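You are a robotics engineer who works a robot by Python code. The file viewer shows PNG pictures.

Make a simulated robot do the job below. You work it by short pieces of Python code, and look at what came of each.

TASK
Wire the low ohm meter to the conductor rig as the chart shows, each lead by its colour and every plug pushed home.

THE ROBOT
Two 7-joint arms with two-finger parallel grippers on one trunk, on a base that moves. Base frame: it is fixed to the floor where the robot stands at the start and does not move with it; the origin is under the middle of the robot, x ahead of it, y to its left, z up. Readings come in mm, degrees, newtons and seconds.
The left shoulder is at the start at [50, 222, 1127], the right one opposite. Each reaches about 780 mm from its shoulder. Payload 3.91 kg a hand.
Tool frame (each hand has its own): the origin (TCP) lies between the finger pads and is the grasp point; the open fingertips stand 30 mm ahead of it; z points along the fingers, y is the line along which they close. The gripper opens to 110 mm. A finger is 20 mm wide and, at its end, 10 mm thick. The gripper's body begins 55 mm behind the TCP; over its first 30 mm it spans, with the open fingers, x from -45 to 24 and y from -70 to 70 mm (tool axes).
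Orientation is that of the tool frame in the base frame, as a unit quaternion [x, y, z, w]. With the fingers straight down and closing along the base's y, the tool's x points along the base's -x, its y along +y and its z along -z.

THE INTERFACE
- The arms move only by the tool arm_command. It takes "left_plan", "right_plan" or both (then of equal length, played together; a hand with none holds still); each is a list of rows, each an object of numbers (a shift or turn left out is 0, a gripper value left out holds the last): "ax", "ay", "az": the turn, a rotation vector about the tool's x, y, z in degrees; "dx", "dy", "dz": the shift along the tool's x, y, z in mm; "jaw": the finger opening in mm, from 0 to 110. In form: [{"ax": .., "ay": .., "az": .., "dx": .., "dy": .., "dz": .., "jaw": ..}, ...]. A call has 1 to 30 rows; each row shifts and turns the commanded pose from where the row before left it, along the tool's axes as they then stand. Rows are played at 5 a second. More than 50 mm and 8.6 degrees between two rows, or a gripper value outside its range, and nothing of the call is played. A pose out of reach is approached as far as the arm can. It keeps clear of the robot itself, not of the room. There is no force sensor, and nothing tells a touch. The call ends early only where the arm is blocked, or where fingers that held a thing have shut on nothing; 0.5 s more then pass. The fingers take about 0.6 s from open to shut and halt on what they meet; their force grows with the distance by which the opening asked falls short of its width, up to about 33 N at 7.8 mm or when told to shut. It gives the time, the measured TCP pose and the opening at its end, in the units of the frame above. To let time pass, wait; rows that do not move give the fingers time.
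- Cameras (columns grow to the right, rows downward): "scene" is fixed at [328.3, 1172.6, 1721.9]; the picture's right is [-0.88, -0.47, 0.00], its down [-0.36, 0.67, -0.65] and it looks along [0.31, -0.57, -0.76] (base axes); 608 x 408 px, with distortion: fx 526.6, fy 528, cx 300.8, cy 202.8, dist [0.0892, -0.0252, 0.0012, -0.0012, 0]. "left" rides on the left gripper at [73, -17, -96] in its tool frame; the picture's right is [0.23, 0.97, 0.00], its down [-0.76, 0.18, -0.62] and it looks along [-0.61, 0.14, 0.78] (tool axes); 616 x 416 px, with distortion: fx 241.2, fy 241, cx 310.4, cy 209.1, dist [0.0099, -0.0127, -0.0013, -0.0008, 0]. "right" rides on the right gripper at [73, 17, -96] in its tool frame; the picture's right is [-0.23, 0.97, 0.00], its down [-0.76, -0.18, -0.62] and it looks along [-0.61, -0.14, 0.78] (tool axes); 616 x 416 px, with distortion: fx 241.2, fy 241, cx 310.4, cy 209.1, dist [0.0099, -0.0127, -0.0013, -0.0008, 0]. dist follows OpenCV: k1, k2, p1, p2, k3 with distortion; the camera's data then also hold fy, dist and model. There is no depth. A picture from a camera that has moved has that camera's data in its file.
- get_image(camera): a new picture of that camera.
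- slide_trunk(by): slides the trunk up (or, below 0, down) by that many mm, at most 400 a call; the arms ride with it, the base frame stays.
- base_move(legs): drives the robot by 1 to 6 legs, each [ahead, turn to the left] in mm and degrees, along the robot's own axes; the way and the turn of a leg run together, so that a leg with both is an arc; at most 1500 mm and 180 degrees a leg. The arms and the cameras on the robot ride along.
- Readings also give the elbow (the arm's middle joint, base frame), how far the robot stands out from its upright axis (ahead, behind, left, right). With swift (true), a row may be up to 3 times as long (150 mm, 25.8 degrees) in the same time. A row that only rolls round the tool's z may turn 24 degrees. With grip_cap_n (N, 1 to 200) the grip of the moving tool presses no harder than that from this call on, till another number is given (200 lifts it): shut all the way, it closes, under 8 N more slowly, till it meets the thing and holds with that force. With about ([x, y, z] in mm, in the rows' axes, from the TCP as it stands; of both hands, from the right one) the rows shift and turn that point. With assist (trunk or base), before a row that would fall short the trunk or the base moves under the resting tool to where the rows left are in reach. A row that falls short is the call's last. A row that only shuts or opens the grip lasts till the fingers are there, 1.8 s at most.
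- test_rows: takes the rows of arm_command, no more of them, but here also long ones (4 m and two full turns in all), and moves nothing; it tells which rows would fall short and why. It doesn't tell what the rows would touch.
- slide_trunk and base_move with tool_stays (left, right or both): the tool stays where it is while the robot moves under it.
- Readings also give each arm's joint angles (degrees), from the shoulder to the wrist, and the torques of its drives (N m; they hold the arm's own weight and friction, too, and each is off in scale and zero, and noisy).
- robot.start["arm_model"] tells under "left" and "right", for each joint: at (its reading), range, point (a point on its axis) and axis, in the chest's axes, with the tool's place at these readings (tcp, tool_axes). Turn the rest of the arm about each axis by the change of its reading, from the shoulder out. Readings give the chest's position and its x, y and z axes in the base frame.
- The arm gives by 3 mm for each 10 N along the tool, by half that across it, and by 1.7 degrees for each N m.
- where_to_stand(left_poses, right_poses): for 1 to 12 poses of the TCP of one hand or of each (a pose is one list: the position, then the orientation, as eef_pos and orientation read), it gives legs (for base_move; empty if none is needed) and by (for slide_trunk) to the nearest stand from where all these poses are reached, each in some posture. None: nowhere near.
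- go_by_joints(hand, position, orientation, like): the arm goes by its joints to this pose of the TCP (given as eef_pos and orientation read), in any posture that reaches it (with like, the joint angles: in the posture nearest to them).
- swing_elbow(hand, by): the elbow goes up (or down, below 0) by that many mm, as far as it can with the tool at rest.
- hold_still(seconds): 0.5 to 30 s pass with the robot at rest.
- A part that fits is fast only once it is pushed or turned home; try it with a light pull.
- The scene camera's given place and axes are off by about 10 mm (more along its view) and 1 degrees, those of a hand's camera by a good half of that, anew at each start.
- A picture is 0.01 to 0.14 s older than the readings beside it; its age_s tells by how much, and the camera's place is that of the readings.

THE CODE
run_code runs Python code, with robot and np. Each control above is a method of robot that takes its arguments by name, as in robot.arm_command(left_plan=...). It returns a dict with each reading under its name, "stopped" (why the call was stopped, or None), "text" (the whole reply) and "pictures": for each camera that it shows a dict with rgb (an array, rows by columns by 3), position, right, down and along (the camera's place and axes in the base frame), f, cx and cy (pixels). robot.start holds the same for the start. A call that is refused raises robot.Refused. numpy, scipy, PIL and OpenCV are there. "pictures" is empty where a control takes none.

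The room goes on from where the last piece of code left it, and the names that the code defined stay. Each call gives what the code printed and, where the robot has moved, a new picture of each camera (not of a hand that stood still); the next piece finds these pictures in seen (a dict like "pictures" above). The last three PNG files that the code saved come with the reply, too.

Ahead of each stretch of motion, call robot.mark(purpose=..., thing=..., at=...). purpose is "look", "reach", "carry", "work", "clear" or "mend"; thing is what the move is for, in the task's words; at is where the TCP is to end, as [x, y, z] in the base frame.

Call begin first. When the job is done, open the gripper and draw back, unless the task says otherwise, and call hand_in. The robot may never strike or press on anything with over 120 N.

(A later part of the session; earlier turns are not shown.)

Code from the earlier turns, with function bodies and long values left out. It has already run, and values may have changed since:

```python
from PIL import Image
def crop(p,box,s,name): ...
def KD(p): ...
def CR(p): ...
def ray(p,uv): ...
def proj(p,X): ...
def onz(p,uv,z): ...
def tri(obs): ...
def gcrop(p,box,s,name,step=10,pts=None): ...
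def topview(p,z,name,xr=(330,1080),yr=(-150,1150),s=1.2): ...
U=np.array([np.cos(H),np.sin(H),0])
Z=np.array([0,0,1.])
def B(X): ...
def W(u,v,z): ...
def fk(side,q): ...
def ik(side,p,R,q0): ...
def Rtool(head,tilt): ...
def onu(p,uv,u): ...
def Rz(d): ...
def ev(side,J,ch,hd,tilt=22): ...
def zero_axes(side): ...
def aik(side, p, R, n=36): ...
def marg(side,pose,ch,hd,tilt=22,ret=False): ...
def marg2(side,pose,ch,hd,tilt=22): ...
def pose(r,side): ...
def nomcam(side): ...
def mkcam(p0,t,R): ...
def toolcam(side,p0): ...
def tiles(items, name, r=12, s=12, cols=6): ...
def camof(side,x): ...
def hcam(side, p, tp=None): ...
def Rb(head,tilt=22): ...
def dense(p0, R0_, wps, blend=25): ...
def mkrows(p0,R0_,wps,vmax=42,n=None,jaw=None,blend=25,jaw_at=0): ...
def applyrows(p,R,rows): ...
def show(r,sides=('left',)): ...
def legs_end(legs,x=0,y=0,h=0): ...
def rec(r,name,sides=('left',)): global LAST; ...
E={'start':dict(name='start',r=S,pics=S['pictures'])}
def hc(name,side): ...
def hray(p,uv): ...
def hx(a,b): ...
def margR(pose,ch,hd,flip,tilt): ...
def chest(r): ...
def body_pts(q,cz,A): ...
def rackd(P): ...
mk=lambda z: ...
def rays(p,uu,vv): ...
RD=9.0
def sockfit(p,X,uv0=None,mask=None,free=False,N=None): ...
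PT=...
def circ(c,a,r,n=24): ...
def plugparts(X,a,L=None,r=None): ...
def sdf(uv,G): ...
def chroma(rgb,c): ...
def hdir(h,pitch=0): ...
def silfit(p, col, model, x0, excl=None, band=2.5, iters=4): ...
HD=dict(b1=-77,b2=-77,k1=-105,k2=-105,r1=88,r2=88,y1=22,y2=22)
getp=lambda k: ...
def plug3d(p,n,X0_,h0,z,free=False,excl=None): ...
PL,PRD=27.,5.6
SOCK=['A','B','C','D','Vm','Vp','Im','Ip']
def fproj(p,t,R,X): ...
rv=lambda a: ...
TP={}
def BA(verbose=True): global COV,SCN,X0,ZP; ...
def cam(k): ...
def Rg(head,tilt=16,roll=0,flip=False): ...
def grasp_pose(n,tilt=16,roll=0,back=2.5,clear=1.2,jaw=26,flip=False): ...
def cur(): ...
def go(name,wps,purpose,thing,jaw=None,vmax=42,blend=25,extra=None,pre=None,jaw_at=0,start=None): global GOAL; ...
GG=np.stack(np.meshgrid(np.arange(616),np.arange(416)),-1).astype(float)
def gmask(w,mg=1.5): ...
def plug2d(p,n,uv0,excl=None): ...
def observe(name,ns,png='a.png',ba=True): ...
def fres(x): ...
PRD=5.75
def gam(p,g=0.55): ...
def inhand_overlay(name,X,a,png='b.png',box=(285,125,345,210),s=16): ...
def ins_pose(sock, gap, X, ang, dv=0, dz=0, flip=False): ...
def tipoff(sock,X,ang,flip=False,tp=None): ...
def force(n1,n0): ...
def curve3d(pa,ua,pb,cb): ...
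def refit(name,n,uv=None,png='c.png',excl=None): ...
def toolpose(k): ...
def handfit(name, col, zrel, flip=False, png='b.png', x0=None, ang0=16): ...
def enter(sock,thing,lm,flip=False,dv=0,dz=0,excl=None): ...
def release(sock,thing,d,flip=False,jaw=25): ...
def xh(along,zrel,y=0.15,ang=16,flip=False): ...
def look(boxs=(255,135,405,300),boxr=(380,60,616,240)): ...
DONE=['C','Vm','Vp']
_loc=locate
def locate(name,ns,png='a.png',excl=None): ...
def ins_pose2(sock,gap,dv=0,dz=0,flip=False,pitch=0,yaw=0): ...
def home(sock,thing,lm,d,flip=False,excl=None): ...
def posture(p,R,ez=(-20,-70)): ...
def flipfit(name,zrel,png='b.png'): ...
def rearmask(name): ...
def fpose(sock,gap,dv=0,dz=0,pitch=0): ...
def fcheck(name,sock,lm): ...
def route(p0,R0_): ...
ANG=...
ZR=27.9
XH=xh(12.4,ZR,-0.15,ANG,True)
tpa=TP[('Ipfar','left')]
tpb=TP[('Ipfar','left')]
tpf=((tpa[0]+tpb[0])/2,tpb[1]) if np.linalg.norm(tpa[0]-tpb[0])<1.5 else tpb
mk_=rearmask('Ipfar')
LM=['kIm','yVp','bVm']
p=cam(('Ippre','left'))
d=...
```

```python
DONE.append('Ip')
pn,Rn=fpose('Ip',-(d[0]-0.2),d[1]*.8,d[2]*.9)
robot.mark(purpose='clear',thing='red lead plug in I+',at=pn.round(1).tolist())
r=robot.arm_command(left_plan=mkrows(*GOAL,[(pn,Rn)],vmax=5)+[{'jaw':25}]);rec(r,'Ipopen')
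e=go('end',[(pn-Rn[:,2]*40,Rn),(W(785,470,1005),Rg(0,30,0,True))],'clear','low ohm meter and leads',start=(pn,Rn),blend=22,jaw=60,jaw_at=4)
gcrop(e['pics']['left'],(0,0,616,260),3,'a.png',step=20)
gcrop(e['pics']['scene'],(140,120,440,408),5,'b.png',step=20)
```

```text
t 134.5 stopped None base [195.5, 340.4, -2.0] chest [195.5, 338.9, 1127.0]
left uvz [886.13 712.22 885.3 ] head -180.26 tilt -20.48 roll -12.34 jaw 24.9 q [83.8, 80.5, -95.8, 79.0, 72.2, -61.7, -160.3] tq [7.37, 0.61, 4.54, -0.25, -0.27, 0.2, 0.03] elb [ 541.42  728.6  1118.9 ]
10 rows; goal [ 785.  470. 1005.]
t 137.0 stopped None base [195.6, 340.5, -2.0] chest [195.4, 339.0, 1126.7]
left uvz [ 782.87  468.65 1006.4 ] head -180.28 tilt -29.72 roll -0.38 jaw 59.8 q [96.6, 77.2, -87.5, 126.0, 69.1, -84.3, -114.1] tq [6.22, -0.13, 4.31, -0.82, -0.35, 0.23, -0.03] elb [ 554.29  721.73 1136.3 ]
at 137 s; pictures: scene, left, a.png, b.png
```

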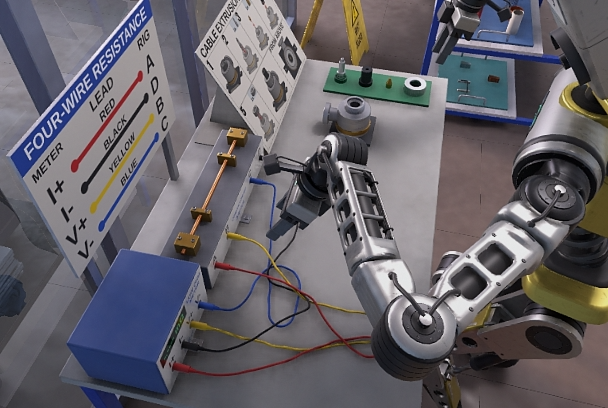

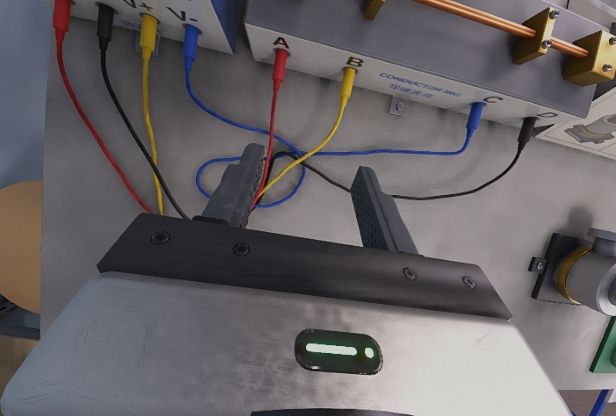

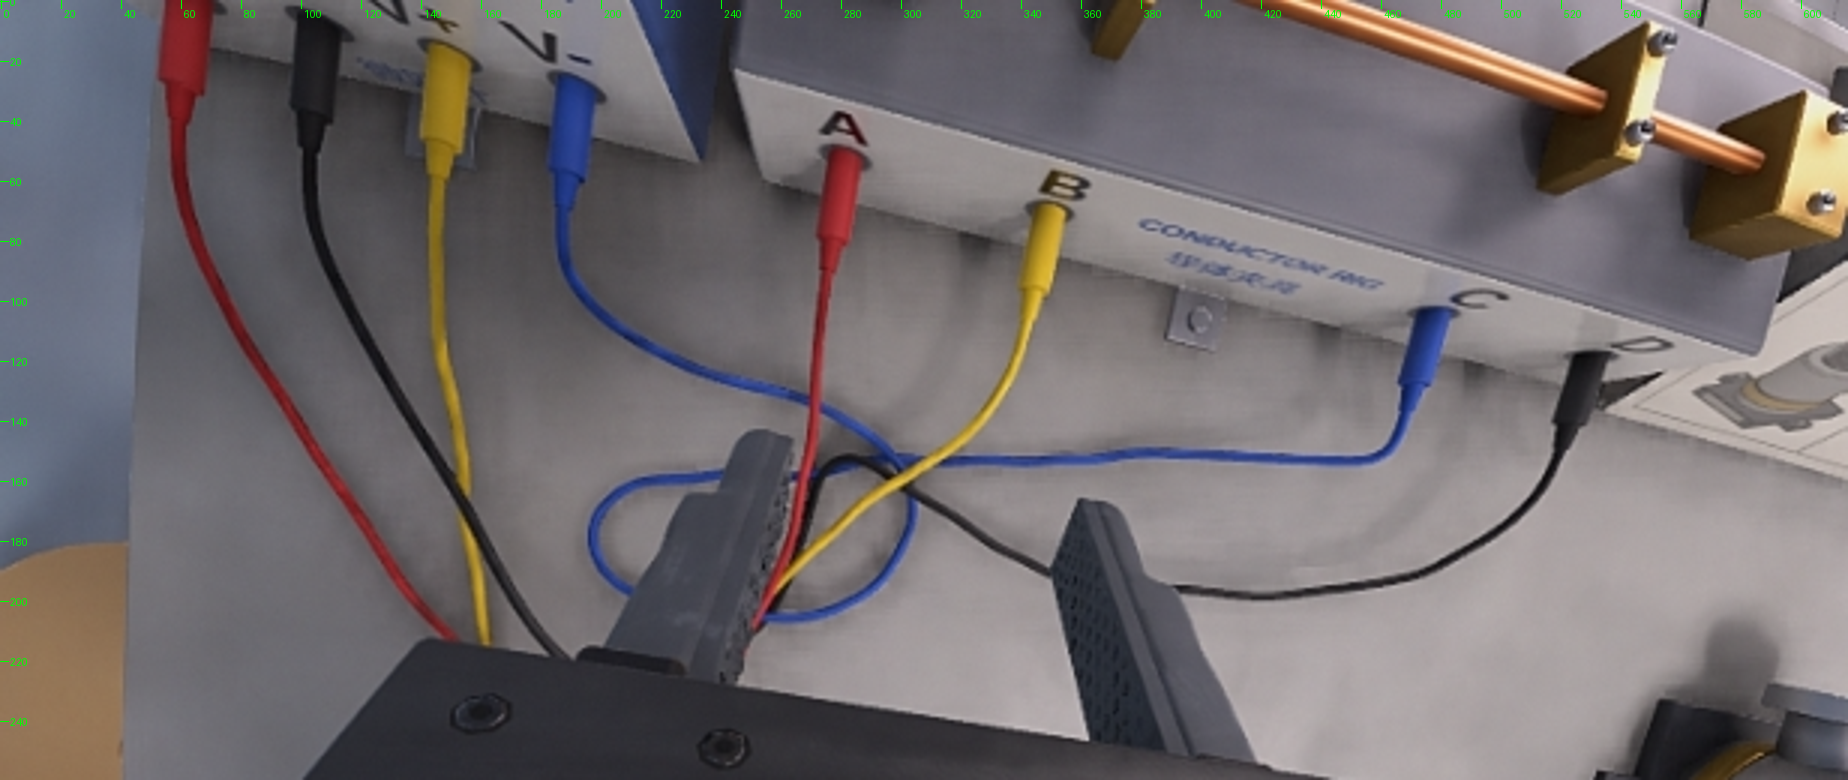

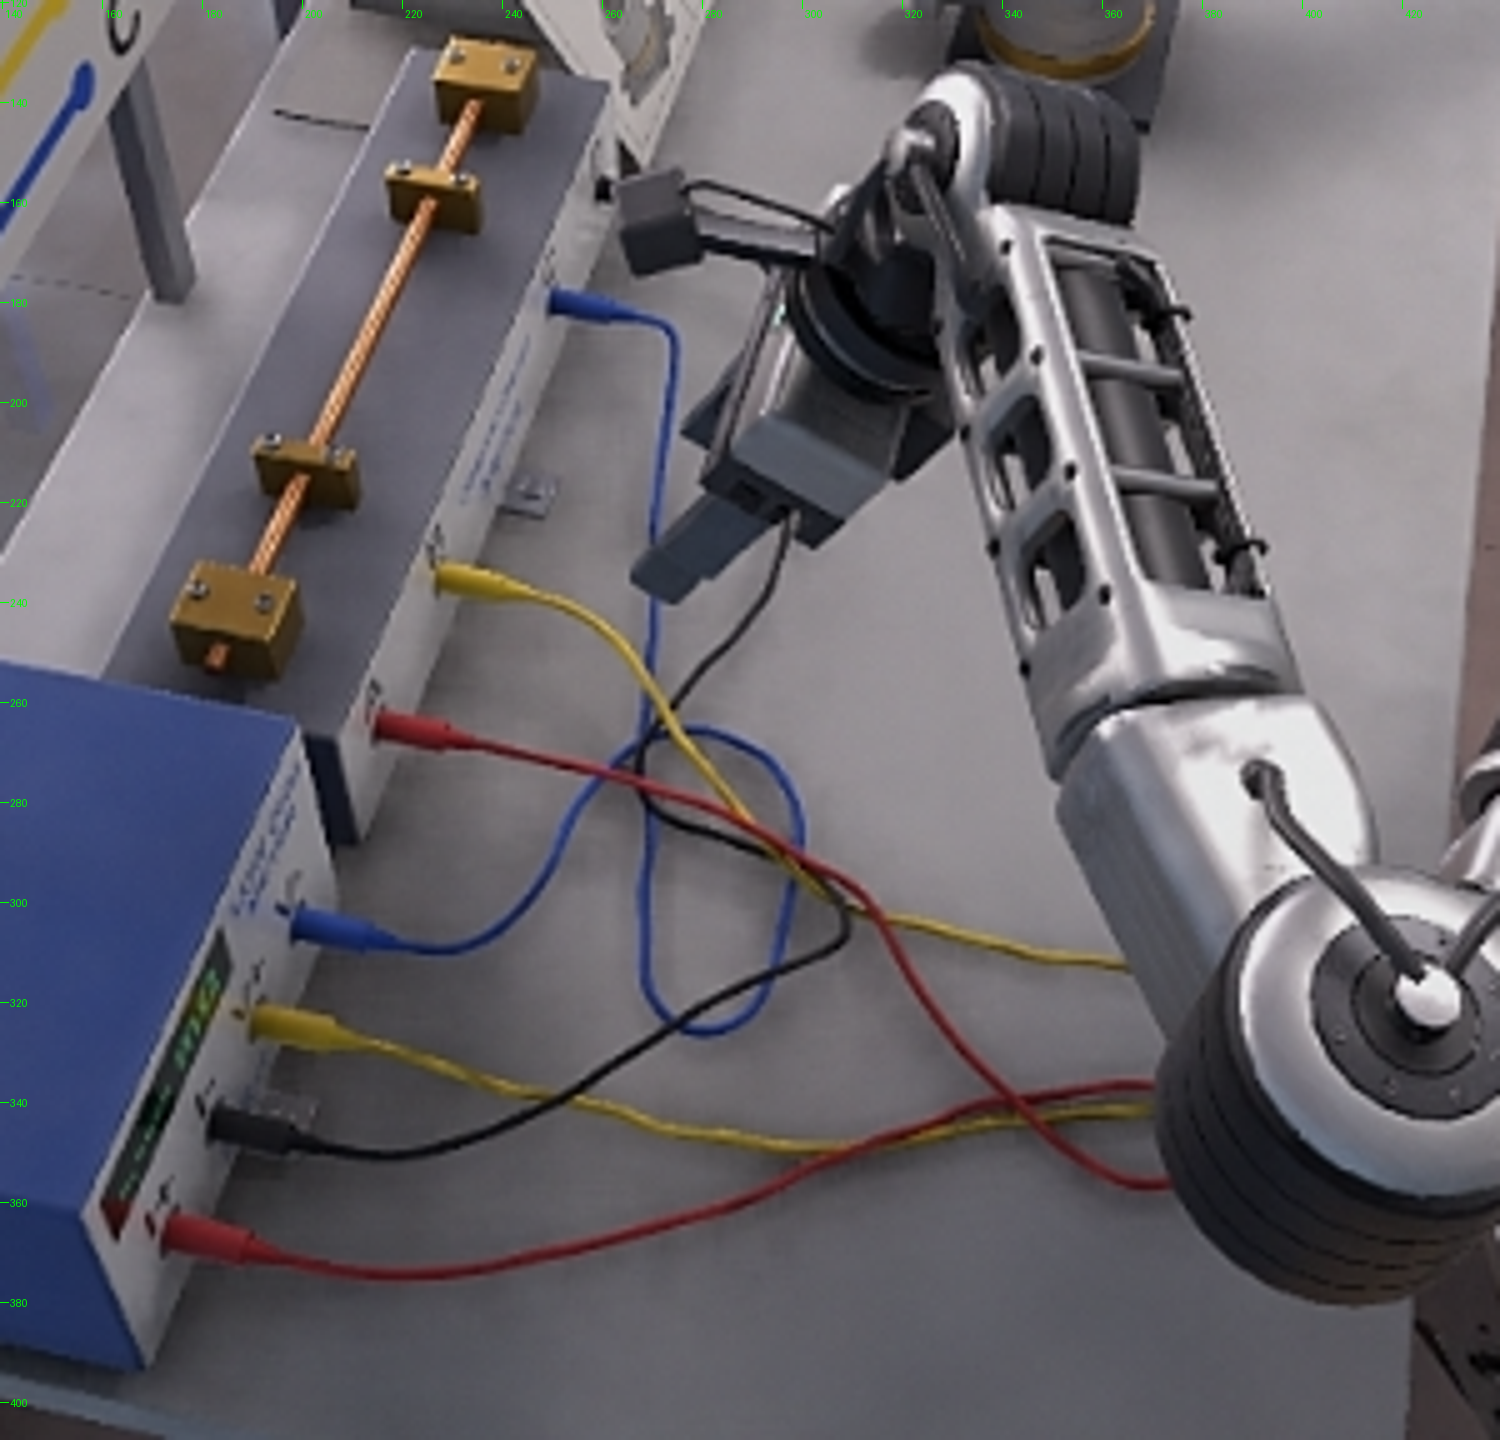

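```python
TP.pop(('end','left'),None)
for _ in range(2): 
    p=cam(('end','left'));m=np.ones((416,616),bool)
    for n in SOCK: m&=sdf(proj(p,np.r_[circ(PT[n],U,PRD),circ(PT[n]-U*PL,U,PRD)]),GG)>1.0
    _loc('end',['A','B','Vm','Vp','yB','bVm','yVp'],'c.png',None if _==0 else None)
p=cam(('end','left'));dd=rays(p,GG[...,0],GG[...,1]);P=p['position']+dd*((857.3-p['position'][2])/dd[...,2])[...,None];rm=(P@U)<904
it=[]
for c_,s_ in (('r','Ip'),('k','Im'),('y','Vp'),('b','Vm'),('r','A'),('y','B'),('b','C'),('k','D')):
    n=c_+'_'+s_;PT[n]=PT[s_]-U*13.9-Z*.15;HD[n]=0;x,ol=plug2d(p,n,None,rm);print(s_,'stands out',round(13.5+(PT[s_]-onz(p,x,PT[n][2]))@U,1))
    it.append((p,x,s_,proj(p,np.r_[circ(PT[s_],U,RD),circ(PT[s_]-U*27.4,U,PRD)])))
tiles(it,'a.png',r=24,s=9,cols=4)
gcrop(E['end']['pics']['scene'],(0,0,190,290),5,'b.png',step=50)
```

```text
corr [ 1.07  0.67  1.08  0.04 -0.07  0.02] sd [0.38 0.37 0.42] res px [[-0.02, 0.02], [0.03, -0.07], [-0.03, -0.14], [-0.02, -0.04], [-0.13, 0.95], [0.48, 1.38], [0.23, 1.17]]
corr [ 1.07  0.67  1.08  0.04 -0.07  0.02] sd [0.38 0.37 0.42] res px [[-0.02, 0.02], [0.03, -0.07], [-0.03, -0.14], [-0.02, -0.04], [-0.13, 0.95], [0.48, 1.38], [0.23, 1.17]]
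Ip stands out 26.6
Im stands out 27.1
Vp stands out 26.9
Vm stands out 26.6
A stands out 26.5
B stands out 26.4
C stands out 27.1
D stands out 27.8
at 137 s; pictures: c.png, a.png, b.png
```

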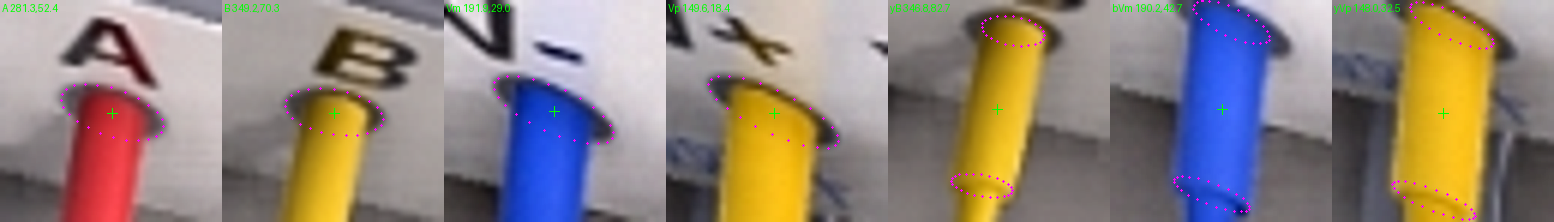

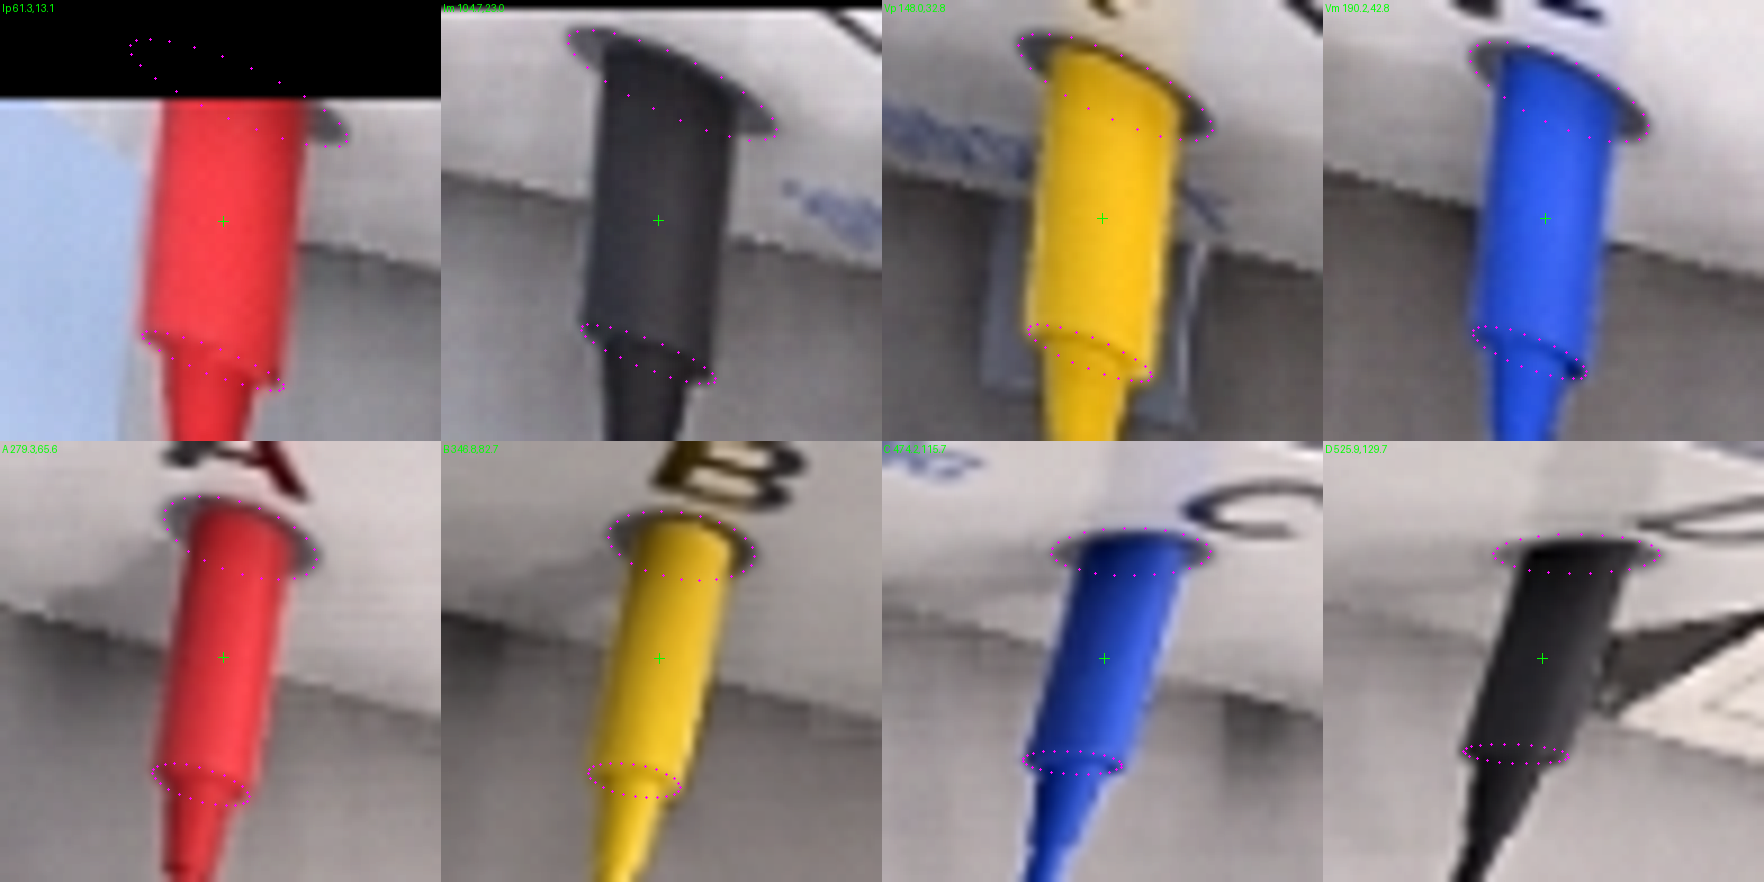

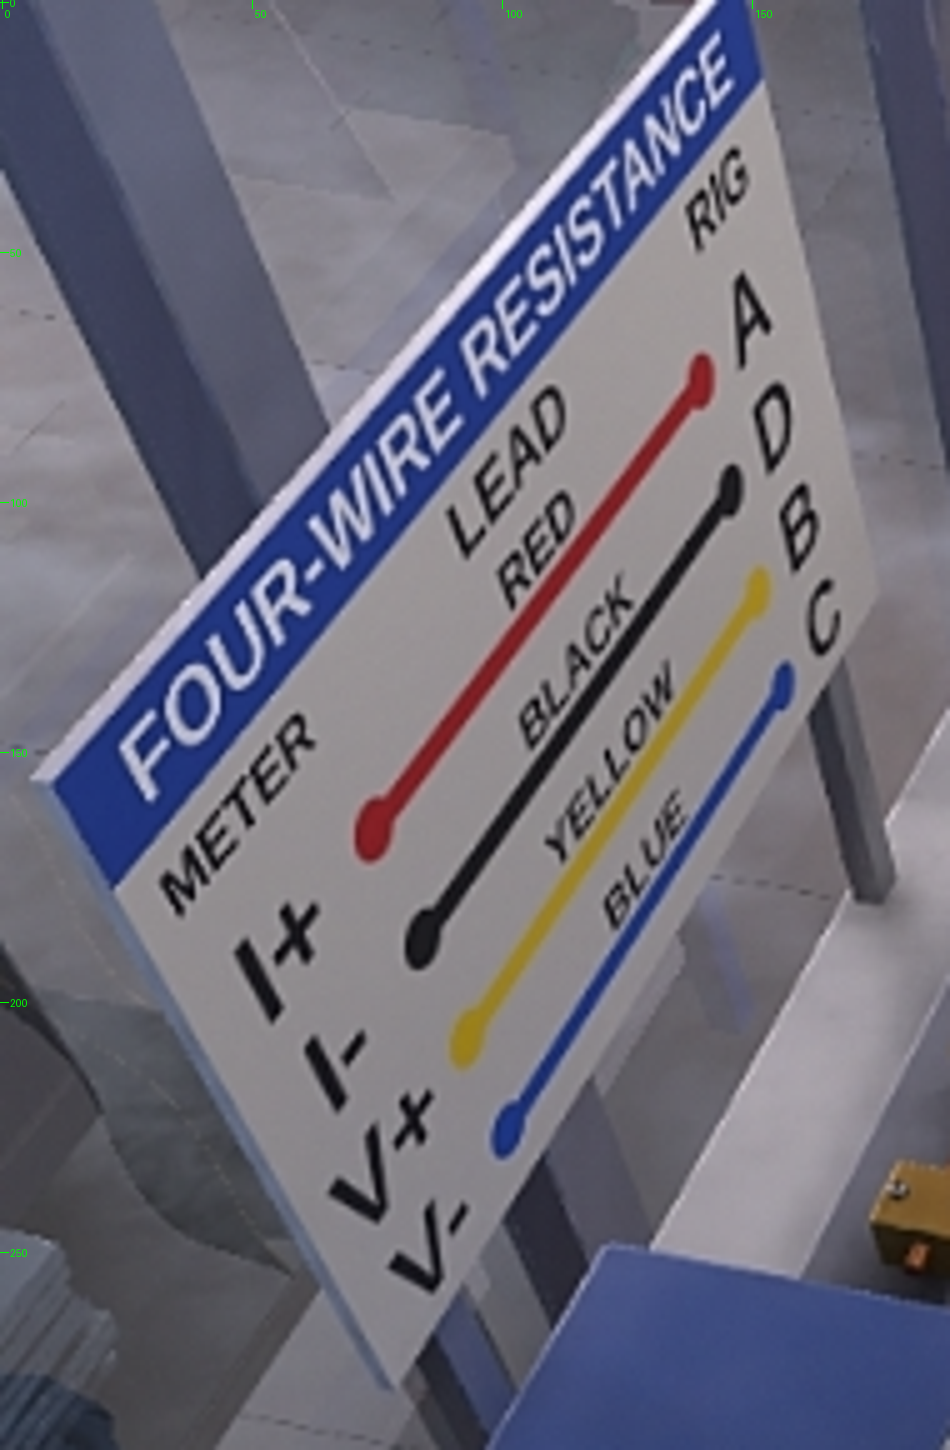

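Request:
hand_in()

```text
Handed in.
```

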